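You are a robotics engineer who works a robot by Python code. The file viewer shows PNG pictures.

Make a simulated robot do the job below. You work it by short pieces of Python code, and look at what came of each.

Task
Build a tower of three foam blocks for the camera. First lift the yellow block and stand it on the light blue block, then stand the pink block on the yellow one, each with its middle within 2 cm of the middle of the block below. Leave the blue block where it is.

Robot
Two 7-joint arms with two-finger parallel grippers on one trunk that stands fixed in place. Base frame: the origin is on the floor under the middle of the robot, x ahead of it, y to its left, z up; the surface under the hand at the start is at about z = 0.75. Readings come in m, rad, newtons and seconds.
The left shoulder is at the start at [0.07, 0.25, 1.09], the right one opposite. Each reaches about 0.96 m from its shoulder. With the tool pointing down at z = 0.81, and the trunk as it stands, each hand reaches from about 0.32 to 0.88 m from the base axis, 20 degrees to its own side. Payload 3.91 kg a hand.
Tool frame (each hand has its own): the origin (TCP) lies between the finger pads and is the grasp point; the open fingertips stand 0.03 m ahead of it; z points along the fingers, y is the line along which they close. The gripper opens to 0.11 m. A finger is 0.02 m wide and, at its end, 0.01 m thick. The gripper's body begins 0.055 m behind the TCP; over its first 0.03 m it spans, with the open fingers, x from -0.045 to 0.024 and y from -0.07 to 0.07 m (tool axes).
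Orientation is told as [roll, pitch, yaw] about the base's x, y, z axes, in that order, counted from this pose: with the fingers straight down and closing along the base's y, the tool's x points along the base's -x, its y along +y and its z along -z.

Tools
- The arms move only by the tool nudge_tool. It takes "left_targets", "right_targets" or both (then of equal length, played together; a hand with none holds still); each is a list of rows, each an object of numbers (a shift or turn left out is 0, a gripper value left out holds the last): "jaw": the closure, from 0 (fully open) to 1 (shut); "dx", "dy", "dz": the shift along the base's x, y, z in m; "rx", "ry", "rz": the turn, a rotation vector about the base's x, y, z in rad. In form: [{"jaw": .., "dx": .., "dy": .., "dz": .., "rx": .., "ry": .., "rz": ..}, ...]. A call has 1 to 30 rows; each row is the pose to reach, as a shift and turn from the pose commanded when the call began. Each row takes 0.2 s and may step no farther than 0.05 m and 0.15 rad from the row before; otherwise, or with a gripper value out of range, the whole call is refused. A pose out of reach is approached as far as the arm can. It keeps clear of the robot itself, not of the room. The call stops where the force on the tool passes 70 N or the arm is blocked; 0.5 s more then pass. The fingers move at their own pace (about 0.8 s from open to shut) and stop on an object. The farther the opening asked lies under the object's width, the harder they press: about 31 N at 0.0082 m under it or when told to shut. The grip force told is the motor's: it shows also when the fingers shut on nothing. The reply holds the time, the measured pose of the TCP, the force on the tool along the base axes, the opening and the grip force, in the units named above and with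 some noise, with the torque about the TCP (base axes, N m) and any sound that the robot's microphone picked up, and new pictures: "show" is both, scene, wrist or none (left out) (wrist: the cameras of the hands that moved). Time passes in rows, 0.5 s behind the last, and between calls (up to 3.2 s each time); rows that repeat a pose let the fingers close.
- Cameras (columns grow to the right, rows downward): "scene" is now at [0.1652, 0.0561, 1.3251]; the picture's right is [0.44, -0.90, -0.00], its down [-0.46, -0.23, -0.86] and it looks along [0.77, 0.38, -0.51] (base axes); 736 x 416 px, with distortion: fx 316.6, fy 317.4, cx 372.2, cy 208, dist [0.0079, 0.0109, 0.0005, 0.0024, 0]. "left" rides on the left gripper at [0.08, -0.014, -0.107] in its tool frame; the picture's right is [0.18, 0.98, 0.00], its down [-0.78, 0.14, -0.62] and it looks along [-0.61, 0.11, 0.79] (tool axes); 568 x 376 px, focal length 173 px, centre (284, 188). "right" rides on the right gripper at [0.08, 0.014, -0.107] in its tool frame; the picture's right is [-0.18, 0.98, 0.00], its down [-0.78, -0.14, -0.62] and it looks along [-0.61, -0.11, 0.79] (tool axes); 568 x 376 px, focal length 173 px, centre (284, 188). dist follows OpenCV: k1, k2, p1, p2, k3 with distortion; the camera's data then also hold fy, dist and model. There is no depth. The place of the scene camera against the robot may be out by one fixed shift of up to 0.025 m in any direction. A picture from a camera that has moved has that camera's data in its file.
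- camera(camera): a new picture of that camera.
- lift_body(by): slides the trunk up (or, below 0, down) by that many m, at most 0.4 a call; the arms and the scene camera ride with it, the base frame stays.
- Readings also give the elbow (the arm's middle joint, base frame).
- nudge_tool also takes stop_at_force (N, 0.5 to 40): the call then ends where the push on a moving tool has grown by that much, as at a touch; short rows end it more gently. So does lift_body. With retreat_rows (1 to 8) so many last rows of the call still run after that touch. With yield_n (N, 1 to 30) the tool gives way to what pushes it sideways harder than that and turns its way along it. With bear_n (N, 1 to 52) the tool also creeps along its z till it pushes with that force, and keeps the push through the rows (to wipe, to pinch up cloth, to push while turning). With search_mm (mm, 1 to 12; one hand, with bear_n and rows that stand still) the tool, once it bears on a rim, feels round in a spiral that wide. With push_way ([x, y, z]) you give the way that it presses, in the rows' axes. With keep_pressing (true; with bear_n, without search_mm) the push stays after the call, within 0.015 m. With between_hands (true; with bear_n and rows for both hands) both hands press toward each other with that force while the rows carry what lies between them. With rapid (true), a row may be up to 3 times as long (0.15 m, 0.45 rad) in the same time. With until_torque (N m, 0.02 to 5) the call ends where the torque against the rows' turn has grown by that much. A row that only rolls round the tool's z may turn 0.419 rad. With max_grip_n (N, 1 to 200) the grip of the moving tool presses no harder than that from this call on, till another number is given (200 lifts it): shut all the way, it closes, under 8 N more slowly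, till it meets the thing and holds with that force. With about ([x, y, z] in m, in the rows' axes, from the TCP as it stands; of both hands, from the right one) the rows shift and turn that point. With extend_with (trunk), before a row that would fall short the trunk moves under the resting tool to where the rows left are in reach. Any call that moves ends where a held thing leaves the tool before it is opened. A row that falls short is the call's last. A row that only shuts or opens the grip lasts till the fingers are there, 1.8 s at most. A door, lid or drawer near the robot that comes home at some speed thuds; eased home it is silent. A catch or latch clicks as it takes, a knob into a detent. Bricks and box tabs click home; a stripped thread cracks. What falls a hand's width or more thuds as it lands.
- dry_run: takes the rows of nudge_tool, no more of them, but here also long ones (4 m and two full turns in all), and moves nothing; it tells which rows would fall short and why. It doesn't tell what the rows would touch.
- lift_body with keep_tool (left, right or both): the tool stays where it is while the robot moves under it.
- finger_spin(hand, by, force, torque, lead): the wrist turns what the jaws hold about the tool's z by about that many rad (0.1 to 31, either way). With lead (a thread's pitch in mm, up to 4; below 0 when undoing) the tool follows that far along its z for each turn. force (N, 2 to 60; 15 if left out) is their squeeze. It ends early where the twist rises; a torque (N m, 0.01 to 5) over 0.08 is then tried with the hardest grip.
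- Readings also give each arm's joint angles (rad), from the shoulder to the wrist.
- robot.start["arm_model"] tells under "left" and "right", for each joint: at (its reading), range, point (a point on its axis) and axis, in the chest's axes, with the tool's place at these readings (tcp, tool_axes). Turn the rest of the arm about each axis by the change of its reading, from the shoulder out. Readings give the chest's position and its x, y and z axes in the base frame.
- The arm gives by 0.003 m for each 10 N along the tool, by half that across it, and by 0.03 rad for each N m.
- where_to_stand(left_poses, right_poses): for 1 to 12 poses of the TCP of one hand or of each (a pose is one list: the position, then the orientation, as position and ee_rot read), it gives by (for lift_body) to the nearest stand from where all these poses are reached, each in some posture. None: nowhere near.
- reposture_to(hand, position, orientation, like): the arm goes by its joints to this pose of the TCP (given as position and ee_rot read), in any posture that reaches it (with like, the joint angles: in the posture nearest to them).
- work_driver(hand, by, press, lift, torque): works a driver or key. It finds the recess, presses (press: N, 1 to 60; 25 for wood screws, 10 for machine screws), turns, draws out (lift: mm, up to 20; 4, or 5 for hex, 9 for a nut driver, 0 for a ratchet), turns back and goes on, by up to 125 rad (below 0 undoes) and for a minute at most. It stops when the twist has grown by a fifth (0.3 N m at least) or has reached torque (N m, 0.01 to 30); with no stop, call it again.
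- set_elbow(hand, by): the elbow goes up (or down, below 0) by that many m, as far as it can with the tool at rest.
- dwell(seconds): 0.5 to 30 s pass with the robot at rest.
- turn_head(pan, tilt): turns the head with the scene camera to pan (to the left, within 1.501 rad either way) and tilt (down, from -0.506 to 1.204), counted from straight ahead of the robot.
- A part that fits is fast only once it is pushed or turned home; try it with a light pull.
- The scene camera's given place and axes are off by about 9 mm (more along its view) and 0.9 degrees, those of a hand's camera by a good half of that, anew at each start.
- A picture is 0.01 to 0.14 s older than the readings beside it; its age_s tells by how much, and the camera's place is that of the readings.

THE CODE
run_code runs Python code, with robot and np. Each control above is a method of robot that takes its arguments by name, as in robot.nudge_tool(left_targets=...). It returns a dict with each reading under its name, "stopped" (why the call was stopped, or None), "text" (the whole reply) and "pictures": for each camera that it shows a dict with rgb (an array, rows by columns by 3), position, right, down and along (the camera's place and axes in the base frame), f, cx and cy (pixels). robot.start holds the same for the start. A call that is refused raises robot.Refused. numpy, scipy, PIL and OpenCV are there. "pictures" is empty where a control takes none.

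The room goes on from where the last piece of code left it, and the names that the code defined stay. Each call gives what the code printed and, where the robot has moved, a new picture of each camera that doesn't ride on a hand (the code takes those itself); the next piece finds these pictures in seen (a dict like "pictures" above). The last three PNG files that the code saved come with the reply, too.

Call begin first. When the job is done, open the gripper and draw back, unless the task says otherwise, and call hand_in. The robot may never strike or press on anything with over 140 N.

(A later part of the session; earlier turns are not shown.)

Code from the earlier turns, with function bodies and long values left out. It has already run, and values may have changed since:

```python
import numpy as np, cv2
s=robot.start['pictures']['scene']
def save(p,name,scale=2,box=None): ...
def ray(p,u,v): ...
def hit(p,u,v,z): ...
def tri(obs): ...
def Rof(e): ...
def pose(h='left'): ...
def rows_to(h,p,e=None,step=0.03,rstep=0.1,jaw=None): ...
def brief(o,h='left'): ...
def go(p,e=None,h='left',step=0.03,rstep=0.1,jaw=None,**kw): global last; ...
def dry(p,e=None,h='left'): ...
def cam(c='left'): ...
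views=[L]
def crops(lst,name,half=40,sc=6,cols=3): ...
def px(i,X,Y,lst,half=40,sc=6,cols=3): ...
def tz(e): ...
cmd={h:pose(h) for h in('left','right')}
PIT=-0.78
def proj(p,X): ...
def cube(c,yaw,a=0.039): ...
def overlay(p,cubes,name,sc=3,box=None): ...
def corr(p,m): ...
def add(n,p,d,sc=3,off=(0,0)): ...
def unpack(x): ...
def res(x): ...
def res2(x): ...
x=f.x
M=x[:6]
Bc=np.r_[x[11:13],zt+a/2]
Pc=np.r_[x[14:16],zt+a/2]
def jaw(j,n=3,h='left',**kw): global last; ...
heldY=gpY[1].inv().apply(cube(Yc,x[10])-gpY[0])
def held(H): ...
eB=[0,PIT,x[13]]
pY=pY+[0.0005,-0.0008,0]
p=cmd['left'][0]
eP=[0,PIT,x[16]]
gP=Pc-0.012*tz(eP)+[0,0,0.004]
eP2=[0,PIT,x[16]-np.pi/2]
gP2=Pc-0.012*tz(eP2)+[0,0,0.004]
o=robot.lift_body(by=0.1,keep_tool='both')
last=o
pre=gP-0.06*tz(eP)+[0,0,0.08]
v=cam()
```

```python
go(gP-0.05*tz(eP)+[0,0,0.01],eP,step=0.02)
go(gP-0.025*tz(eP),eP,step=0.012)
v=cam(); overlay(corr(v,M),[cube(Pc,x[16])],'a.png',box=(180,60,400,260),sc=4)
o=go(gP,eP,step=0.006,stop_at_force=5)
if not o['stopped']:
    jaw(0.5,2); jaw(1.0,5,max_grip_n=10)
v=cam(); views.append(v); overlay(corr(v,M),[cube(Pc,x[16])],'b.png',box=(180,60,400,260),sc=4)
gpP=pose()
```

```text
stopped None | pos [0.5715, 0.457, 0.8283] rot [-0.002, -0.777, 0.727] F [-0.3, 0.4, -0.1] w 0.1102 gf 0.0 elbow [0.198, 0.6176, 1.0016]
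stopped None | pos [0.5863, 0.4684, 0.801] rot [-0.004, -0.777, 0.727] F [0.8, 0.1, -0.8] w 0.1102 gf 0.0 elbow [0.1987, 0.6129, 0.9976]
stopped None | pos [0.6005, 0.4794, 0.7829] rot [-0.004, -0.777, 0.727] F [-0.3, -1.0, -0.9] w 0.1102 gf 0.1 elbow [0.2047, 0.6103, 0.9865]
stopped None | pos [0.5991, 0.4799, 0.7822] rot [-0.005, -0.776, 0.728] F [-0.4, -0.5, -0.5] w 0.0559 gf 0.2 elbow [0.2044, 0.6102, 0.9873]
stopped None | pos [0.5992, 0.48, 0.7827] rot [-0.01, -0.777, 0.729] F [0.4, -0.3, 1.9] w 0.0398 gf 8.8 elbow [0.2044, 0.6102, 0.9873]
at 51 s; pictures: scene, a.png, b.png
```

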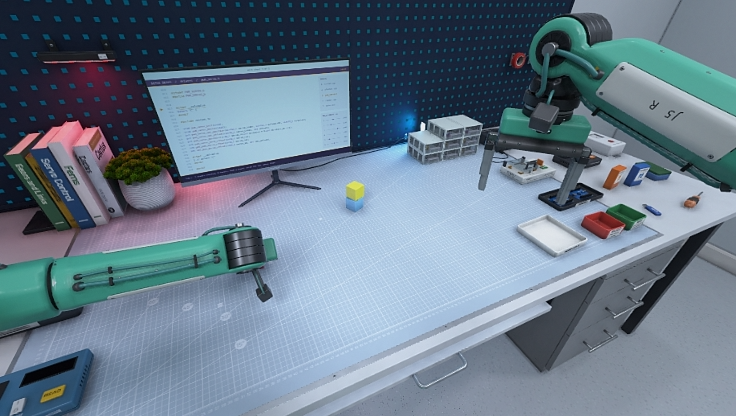

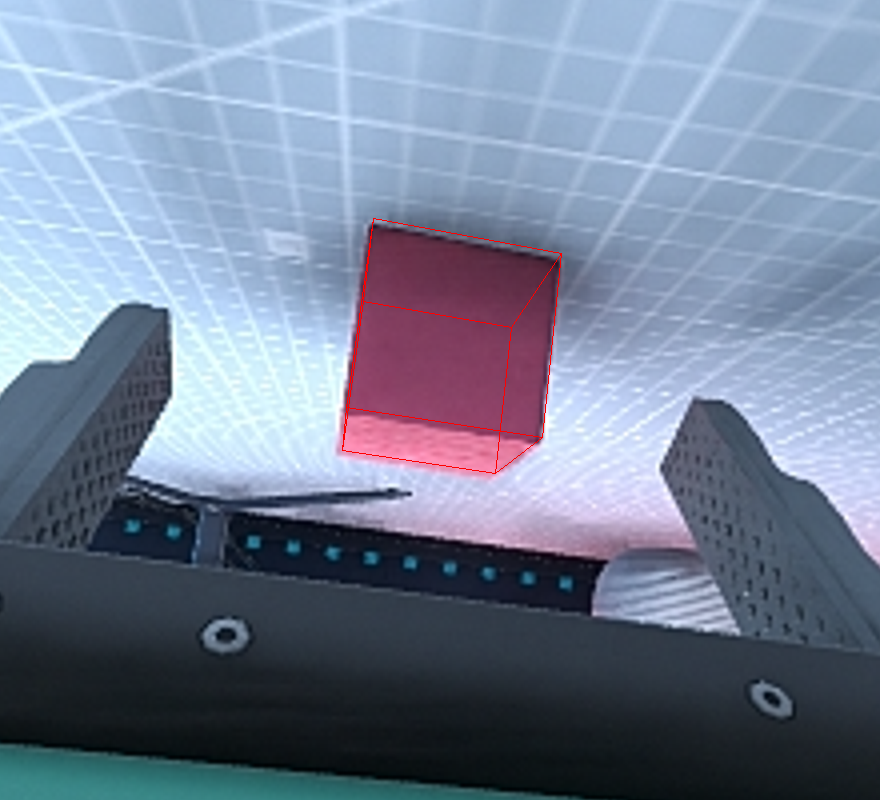

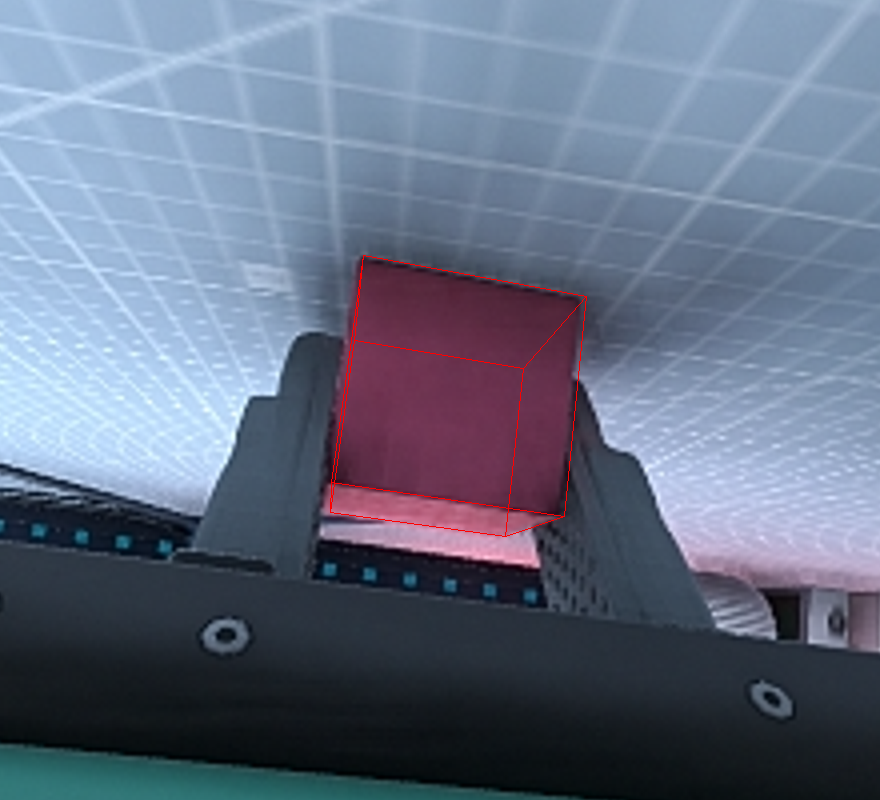

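```python
heldP=gpP[1].inv().apply(cube(Pc,x[16])-gpP[0])
go(gP+[0,0,0.12],eP,step=0.02)
go([0.78,0.40,0.92],eB,step=0.025,rstep=0.08)
o=robot.lift_body(by=-0.1,keep_tool='both'); last=o; brief(o)
cmd['left']=pose()
off=Rof(eB).apply(heldP.mean(0))
pP=Bc+[0.0005,0,0.08]-off; print(pP)
dry(pP+[0,0,0.035],eB)
go(pP+[-0.04,0.01,0.045],eB,step=0.02)
go(pP+[0,0,0.028],eB,step=0.01)
v=cam(); views.append(v); overlay(corr(v,M),[held(heldP),cube(Bc+[0,0,0.04],x[13]),cube(Bc,x[13])],'a.png')
print(held(heldP).mean(0),Bc,last['left_joint angles'])
```

```text
stopped None | pos [0.5992, 0.4803, 0.9035] rot [-0.009, -0.774, 0.732] F [0.4, 0.3, 0.2] w 0.0398 gf 9.7 elbow [0.2071, 0.6177, 1.0264]
stopped None | pos [0.7807, 0.3994, 0.9183] rot [-0.003, -0.78, -0.333] F [-0.1, -0.4, -0.4] w 0.0398 gf 9.5 elbow [0.304, 0.5648, 1.0138]
stopped None | pos [0.7808, 0.4001, 0.9196] rot [-0.003, -0.78, -0.333] F [0.3, 0.8, 0.7] w 0.0398 gf 9.0 elbow [0.3167, 0.562, 0.9517]
[0.925  0.3524 0.8627]
every row is in reach
stopped None | pos [0.8838, 0.3619, 0.9064] rot [-0.008, -0.779, -0.33] F [-0.7, 0.2, -0.4] w 0.0398 gf 9.5 elbow [0.404, 0.472, 0.9561]
stopped None | pos [0.9258, 0.3515, 0.8902] rot [-0.004, -0.779, -0.331] F [0.1, 0.7, 0.2] w 0.0398 gf 9.1 elbow [0.4302, 0.4213, 0.9649]
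[0.9351 0.3497 0.8774] [0.9338 0.3506 0.7699] [1.442, 0.483, -1.026, 0.679, 1.297, -1.011, -0.253]
at 61 s; pictures: scene, a.png
```

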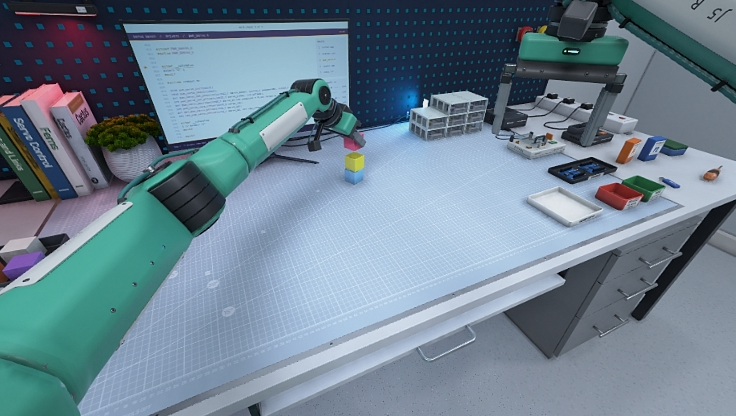

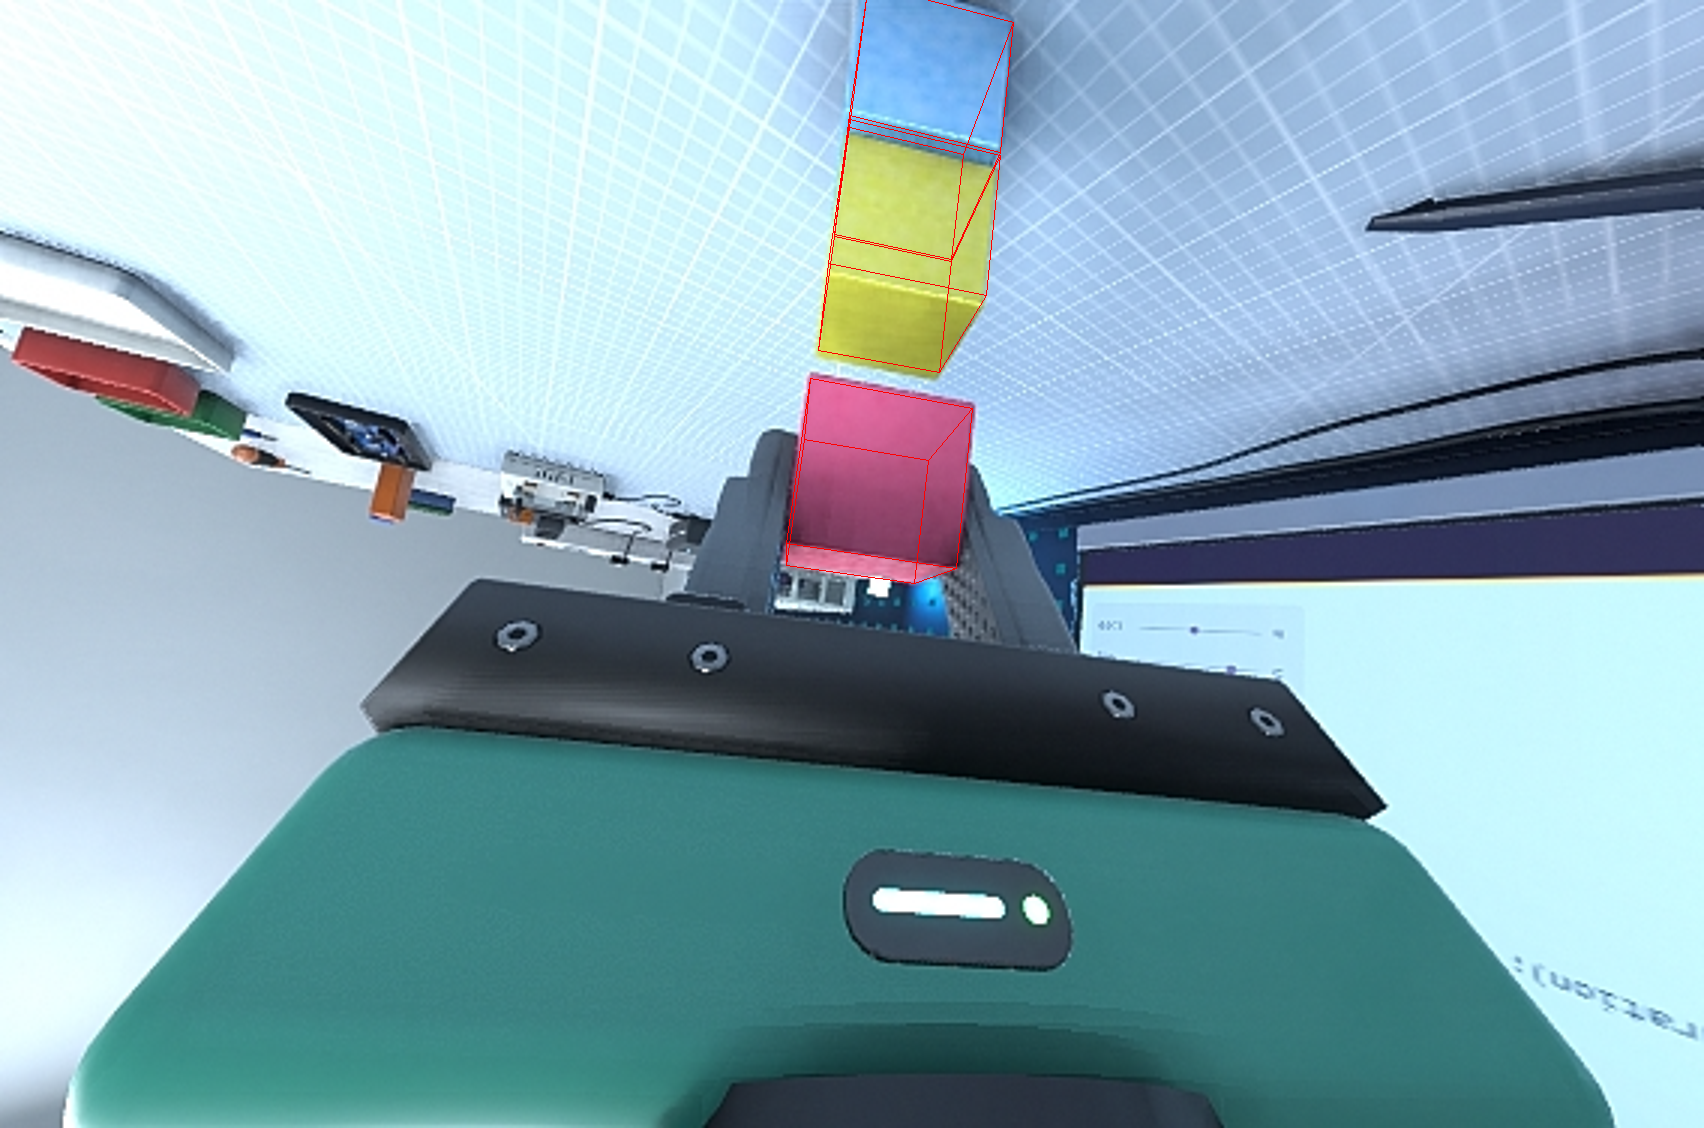

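```python
go(pP+[0,0,0.007],eB,step=0.006,stop_at_force=4)
o=go(pP+[0,0,-0.004],eB,step=0.001,stop_at_force=2.5)
v=cam(); views.append(v); overlay(corr(v,M),[cube(Bc+[0,0,0.04*k],x[13]) for k in range(3)],'a.png',box=(180,0,400,220),sc=4)
print(held(heldP).mean(0),Bc)
o=robot.dwell(seconds=0.6); last=o; brief(o)
```

```text
stopped None | pos [0.9257, 0.3524, 0.8688] rot [-0.006, -0.778, -0.328] F [0.2, -0.7, -0.2] w 0.0398 gf 8.9 elbow [0.4305, 0.422, 0.9531]
t: 65.7
left_position: [0.9242, 0.3521, 0.8631]
left_ee_rot: [-0.005, -0.78, -0.329]
left_force: [0.7, 0.2, 1.2]
left_moment: [0.01, -0.07, 0.0]
left_grip_width: 0.0398
left_grip_force: 9.6
left_joint angles: [1.398, 0.485, -1.018, 0.689, 1.288, -0.976, -0.257]
left_elbow: [0.4263, 0.4234, 0.949]
right_position: [0.6666, -0.0592, 1.0751]
right_ee_rot: [-0.004, 0.001, 0.001]
right_force: [-0.8, -0.1, 0.5]
right_moment: [0.02, -0.01, 0.0]
right_grip_width: 0.1098
right_grip_force: 0.0
right_joint angles: [1.836, 0.218, -1.264, 1.103, -1.494, 2.009, -2.201]
right_elbow: [0.4506, -0.3181, 1.1077]
left joints allow a turn about the tool's z of: [2.618, -3.316]
trunk travel left (down, up): [-0.435, 0.505]
chest position: [0.0054, 0.0015, 1.0004]
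chest axes: [[1.0, 0.0, -0.0049], [0.0, 1.0, -0.0008], [0.0049, 0.0008, 1.0]]
head pan, tilt: [0.351, 0.599]
stopped in row 10 (left hand): the force on the tool changed by as much as was asked; the commanded pose now lies on the row's line, as far along as the tool got
[0.9335 0.3503 0.8503] [0.9338 0.3506 0.7699]
stopped None | pos [0.9241, 0.3522, 0.8631] rot [-0.005, -0.78, -0.329] F [0.3, 0.6, 2.2] w 0.0398 gf 9.4 elbow [0.4263, 0.4234, 0.949]
at 66 s; pictures: scene, a.png
```

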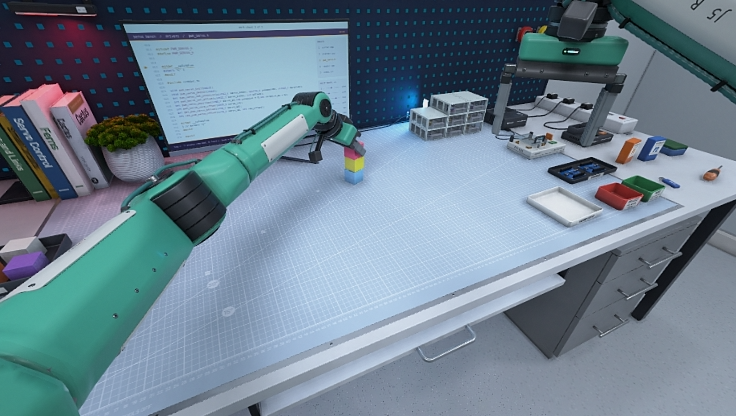

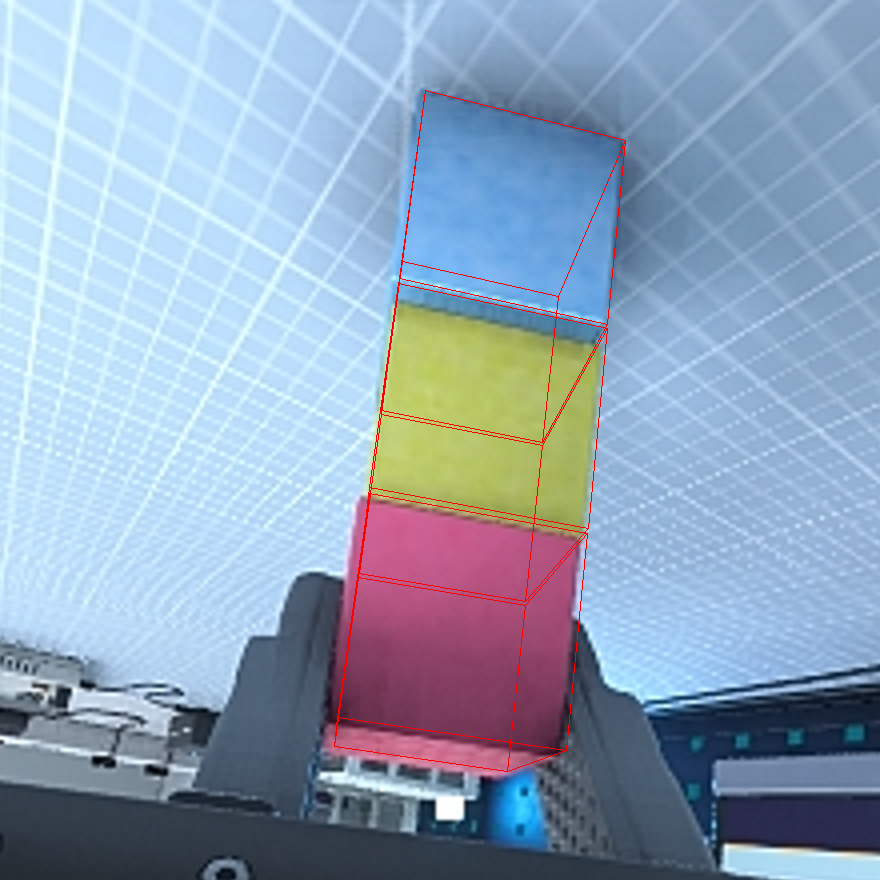

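```python
jaw(0.55,2); jaw(0.0,3)
p=cmd['left'][0]
go(p-0.07*tz(eB)+[0,0,0.01],eB,step=0.012)
go([0.80,0.39,0.93],eB,step=0.02)
v1=cam(); overlay(corr(v1,M),[cube(Bc+[0,0,0.04*k],x[13]) for k in range(3)],'a.png',box=(180,40,400,220),sc=5)
go([0.72,0.30,0.95],[0,-0.7,0.3],step=0.025)
v2=cam(); overlay(corr(v2,M),[cube(Bc+[0,0,0.04*k],x[13]) for k in range(3)],'b.png',box=(180,60,400,240),sc=5)
vr=cam('right'); save(vr,'c.png',6,(380,100,540,240))
```

```text
stopped None | pos [0.9257, 0.3517, 0.8616] rot [-0.007, -0.779, -0.329] F [-0.5, 0.0, 0.1] w 0.0496 gf 0.1 elbow [0.4293, 0.4243, 0.945]
stopped None | pos [0.9255, 0.3514, 0.8613] rot [-0.001, -0.772, -0.336] F [-0.5, 0.1, -0.4] w 0.1099 gf 0.0 elbow [0.4305, 0.4193, 0.9505]
stopped None | pos [0.8795, 0.3668, 0.9223] rot [-0.002, -0.772, -0.341] F [-0.1, -0.2, 0.2] w 0.1099 gf 0.0 elbow [0.398, 0.4706, 0.9564]
stopped None | pos [0.8, 0.3896, 0.9282] rot [0.005, -0.778, -0.345] F [0.9, 0.3, -0.1] w 0.1099 gf 0.1 elbow [0.3397, 0.5438, 0.9493]
stopped None | pos [0.7208, 0.2981, 0.9491] rot [0.003, -0.698, 0.291] F [-0.8, -0.1, 0.5] w 0.1099 gf 0.1 elbow [0.3666, 0.5153, 0.9604]
at 74 s; pictures: scene, a.png, b.png, c.png
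```

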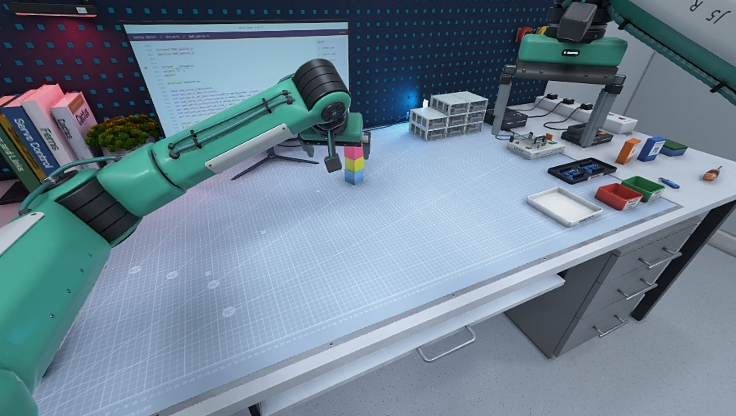

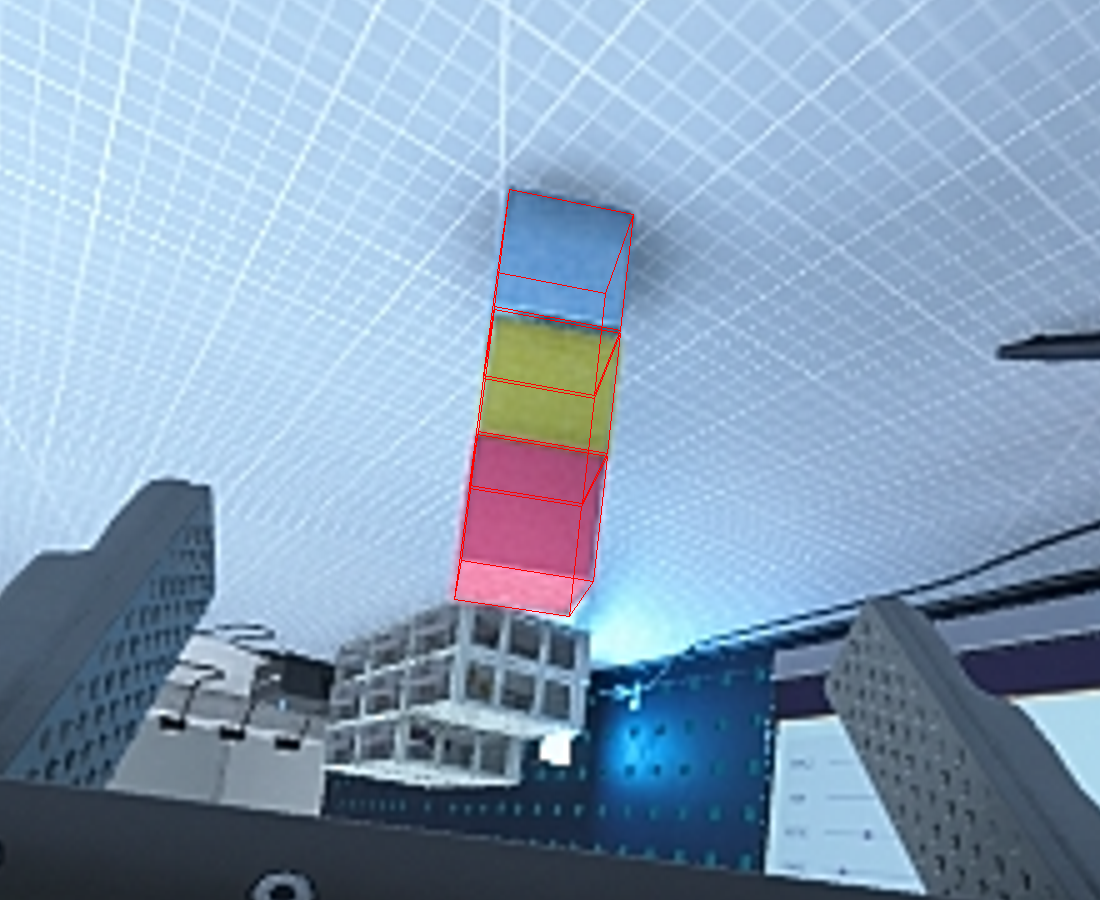

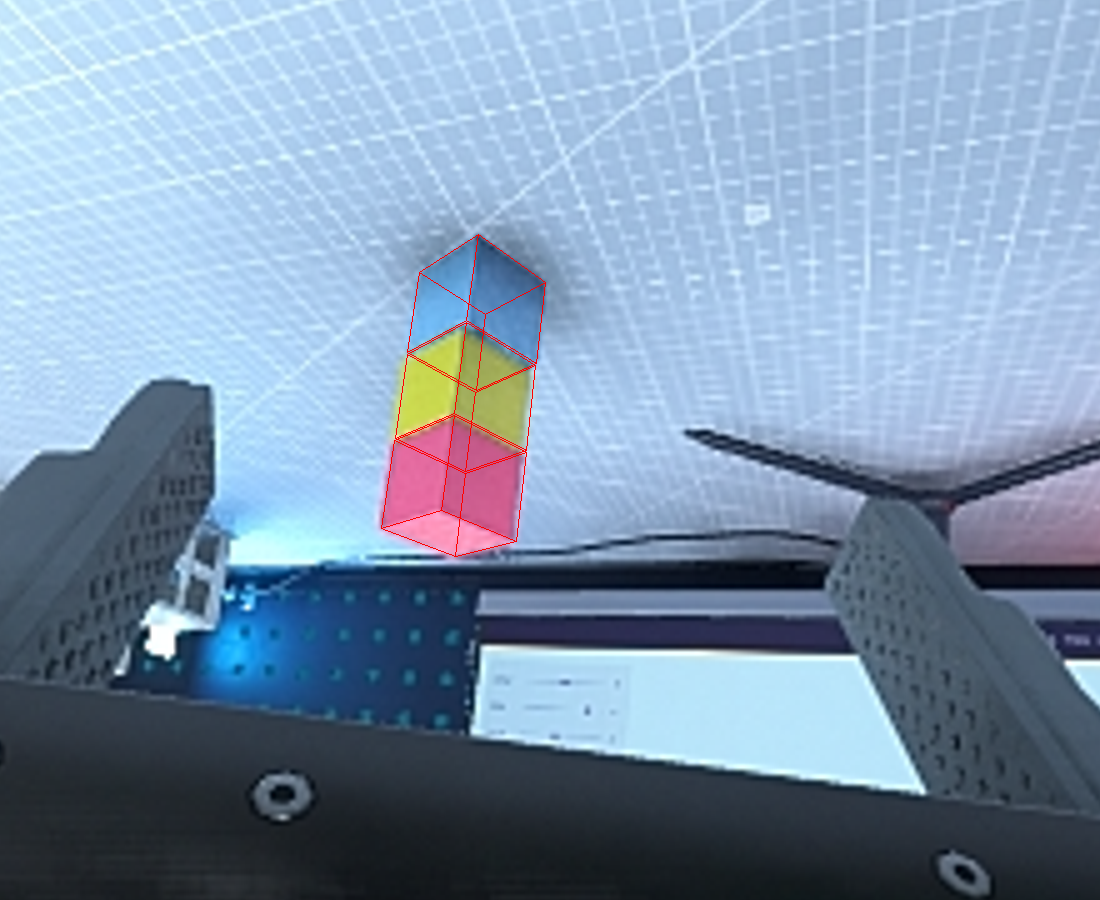

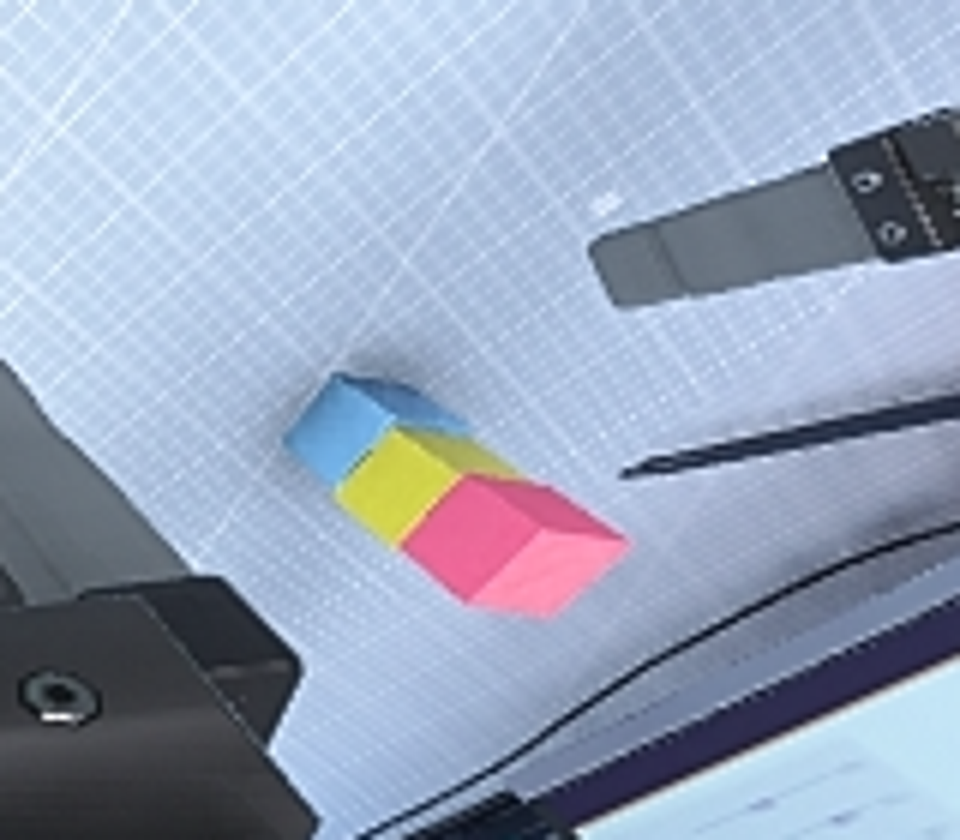

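```python
o=robot.lift_body(by=0.1,keep_tool='right'); last=o; brief(o); cmd['left']=pose()
dry([0.52,0.43,1.0],[0,-0.2,0])
go([0.52,0.43,1.0],[0,-0.2,0],step=0.025)
robot.dwell(seconds=2)
o=robot.turn_head(pan=0.457,tilt=0.536)
save(o['pictures']['scene'],'a.png',2); save(s,'b.png',2)
```

```text
stopped None | pos [0.7215, 0.2982, 1.0484] rot [0.005, -0.697, 0.291] F [-0.3, -0.3, 0.6] w 0.1099 gf 0.1 elbow [0.3688, 0.5194, 1.064]
every row is in reach
stopped None | pos [0.5207, 0.4294, 0.9998] rot [-0.004, -0.195, 0.001] F [-0.1, 0.7, 0.9] w 0.1099 gf 0.0 elbow [0.1919, 0.6307, 1.0742]
at 82 s; pictures: scene, a.png, b.png
```

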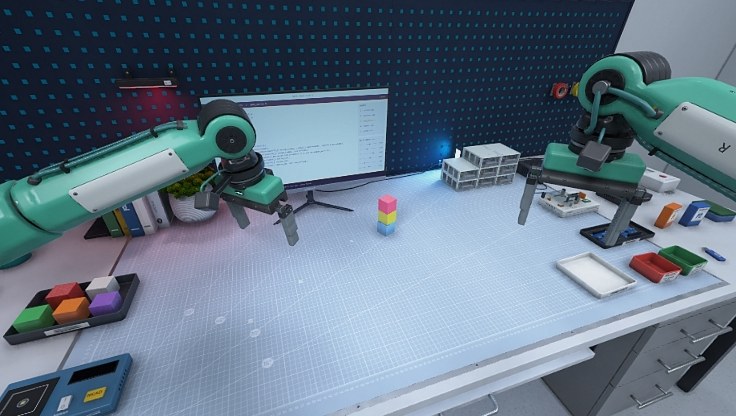

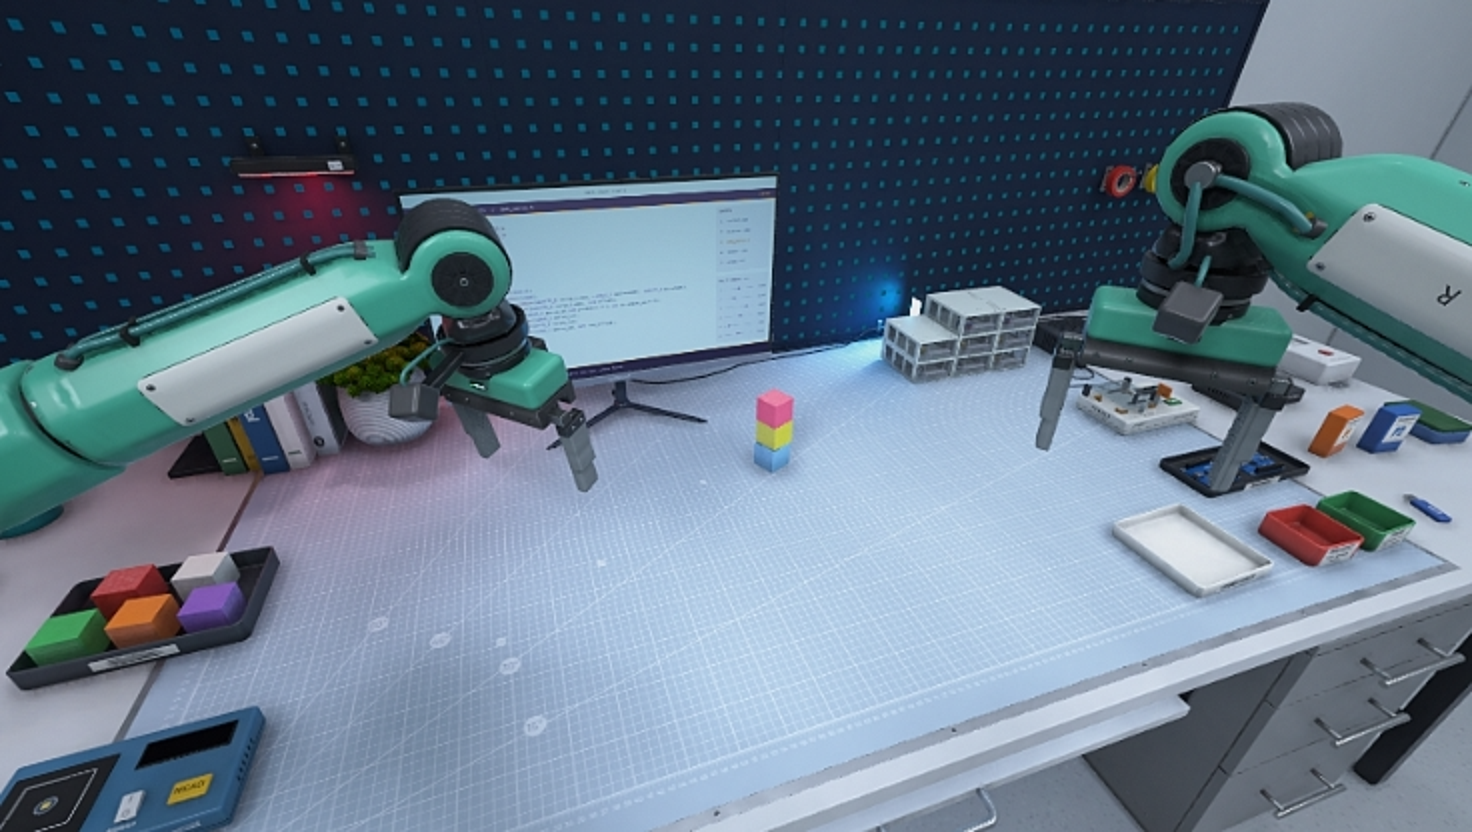

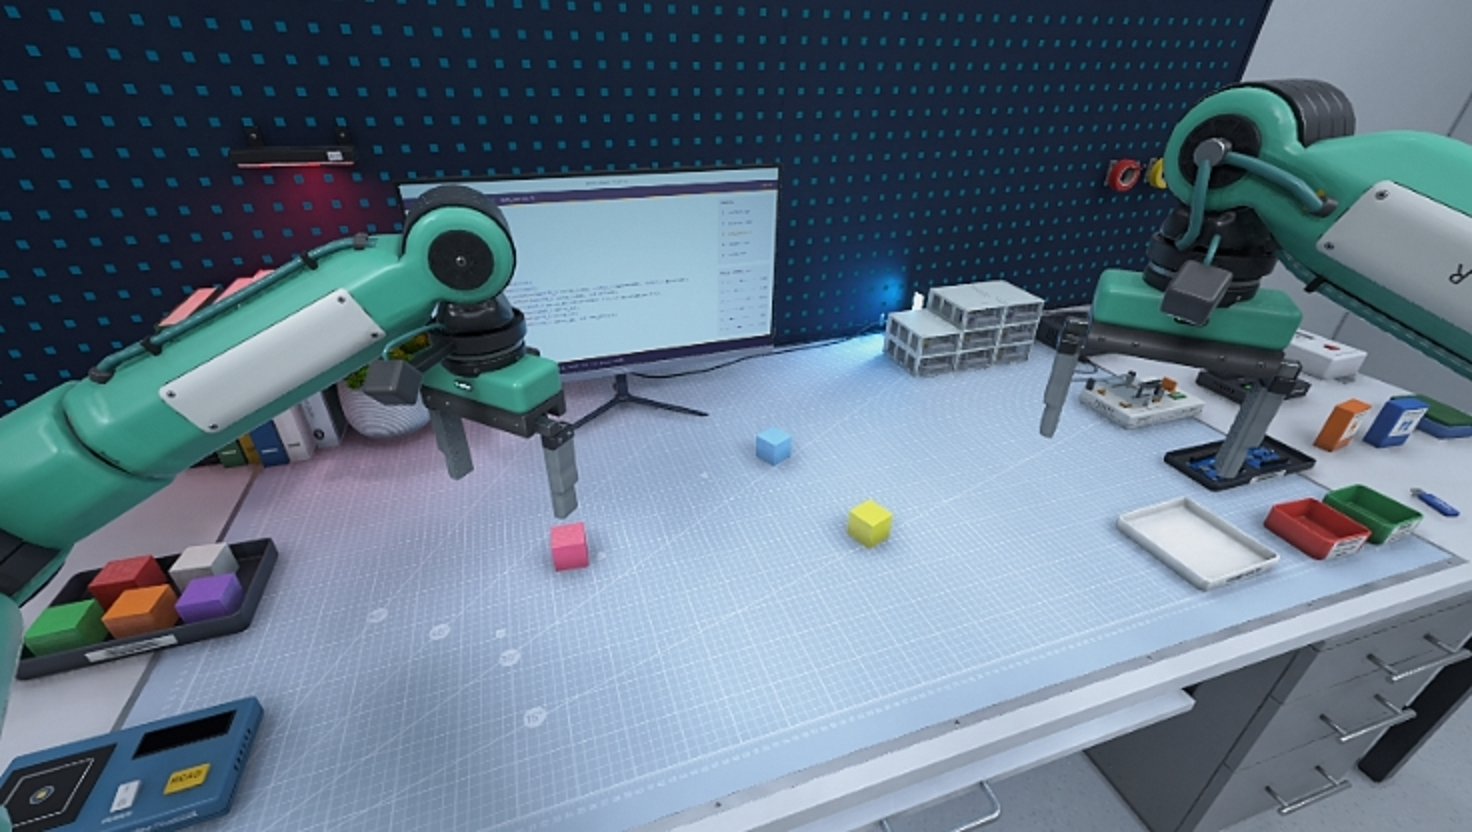

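Request:
hand_in()

```text
Handed in.
```

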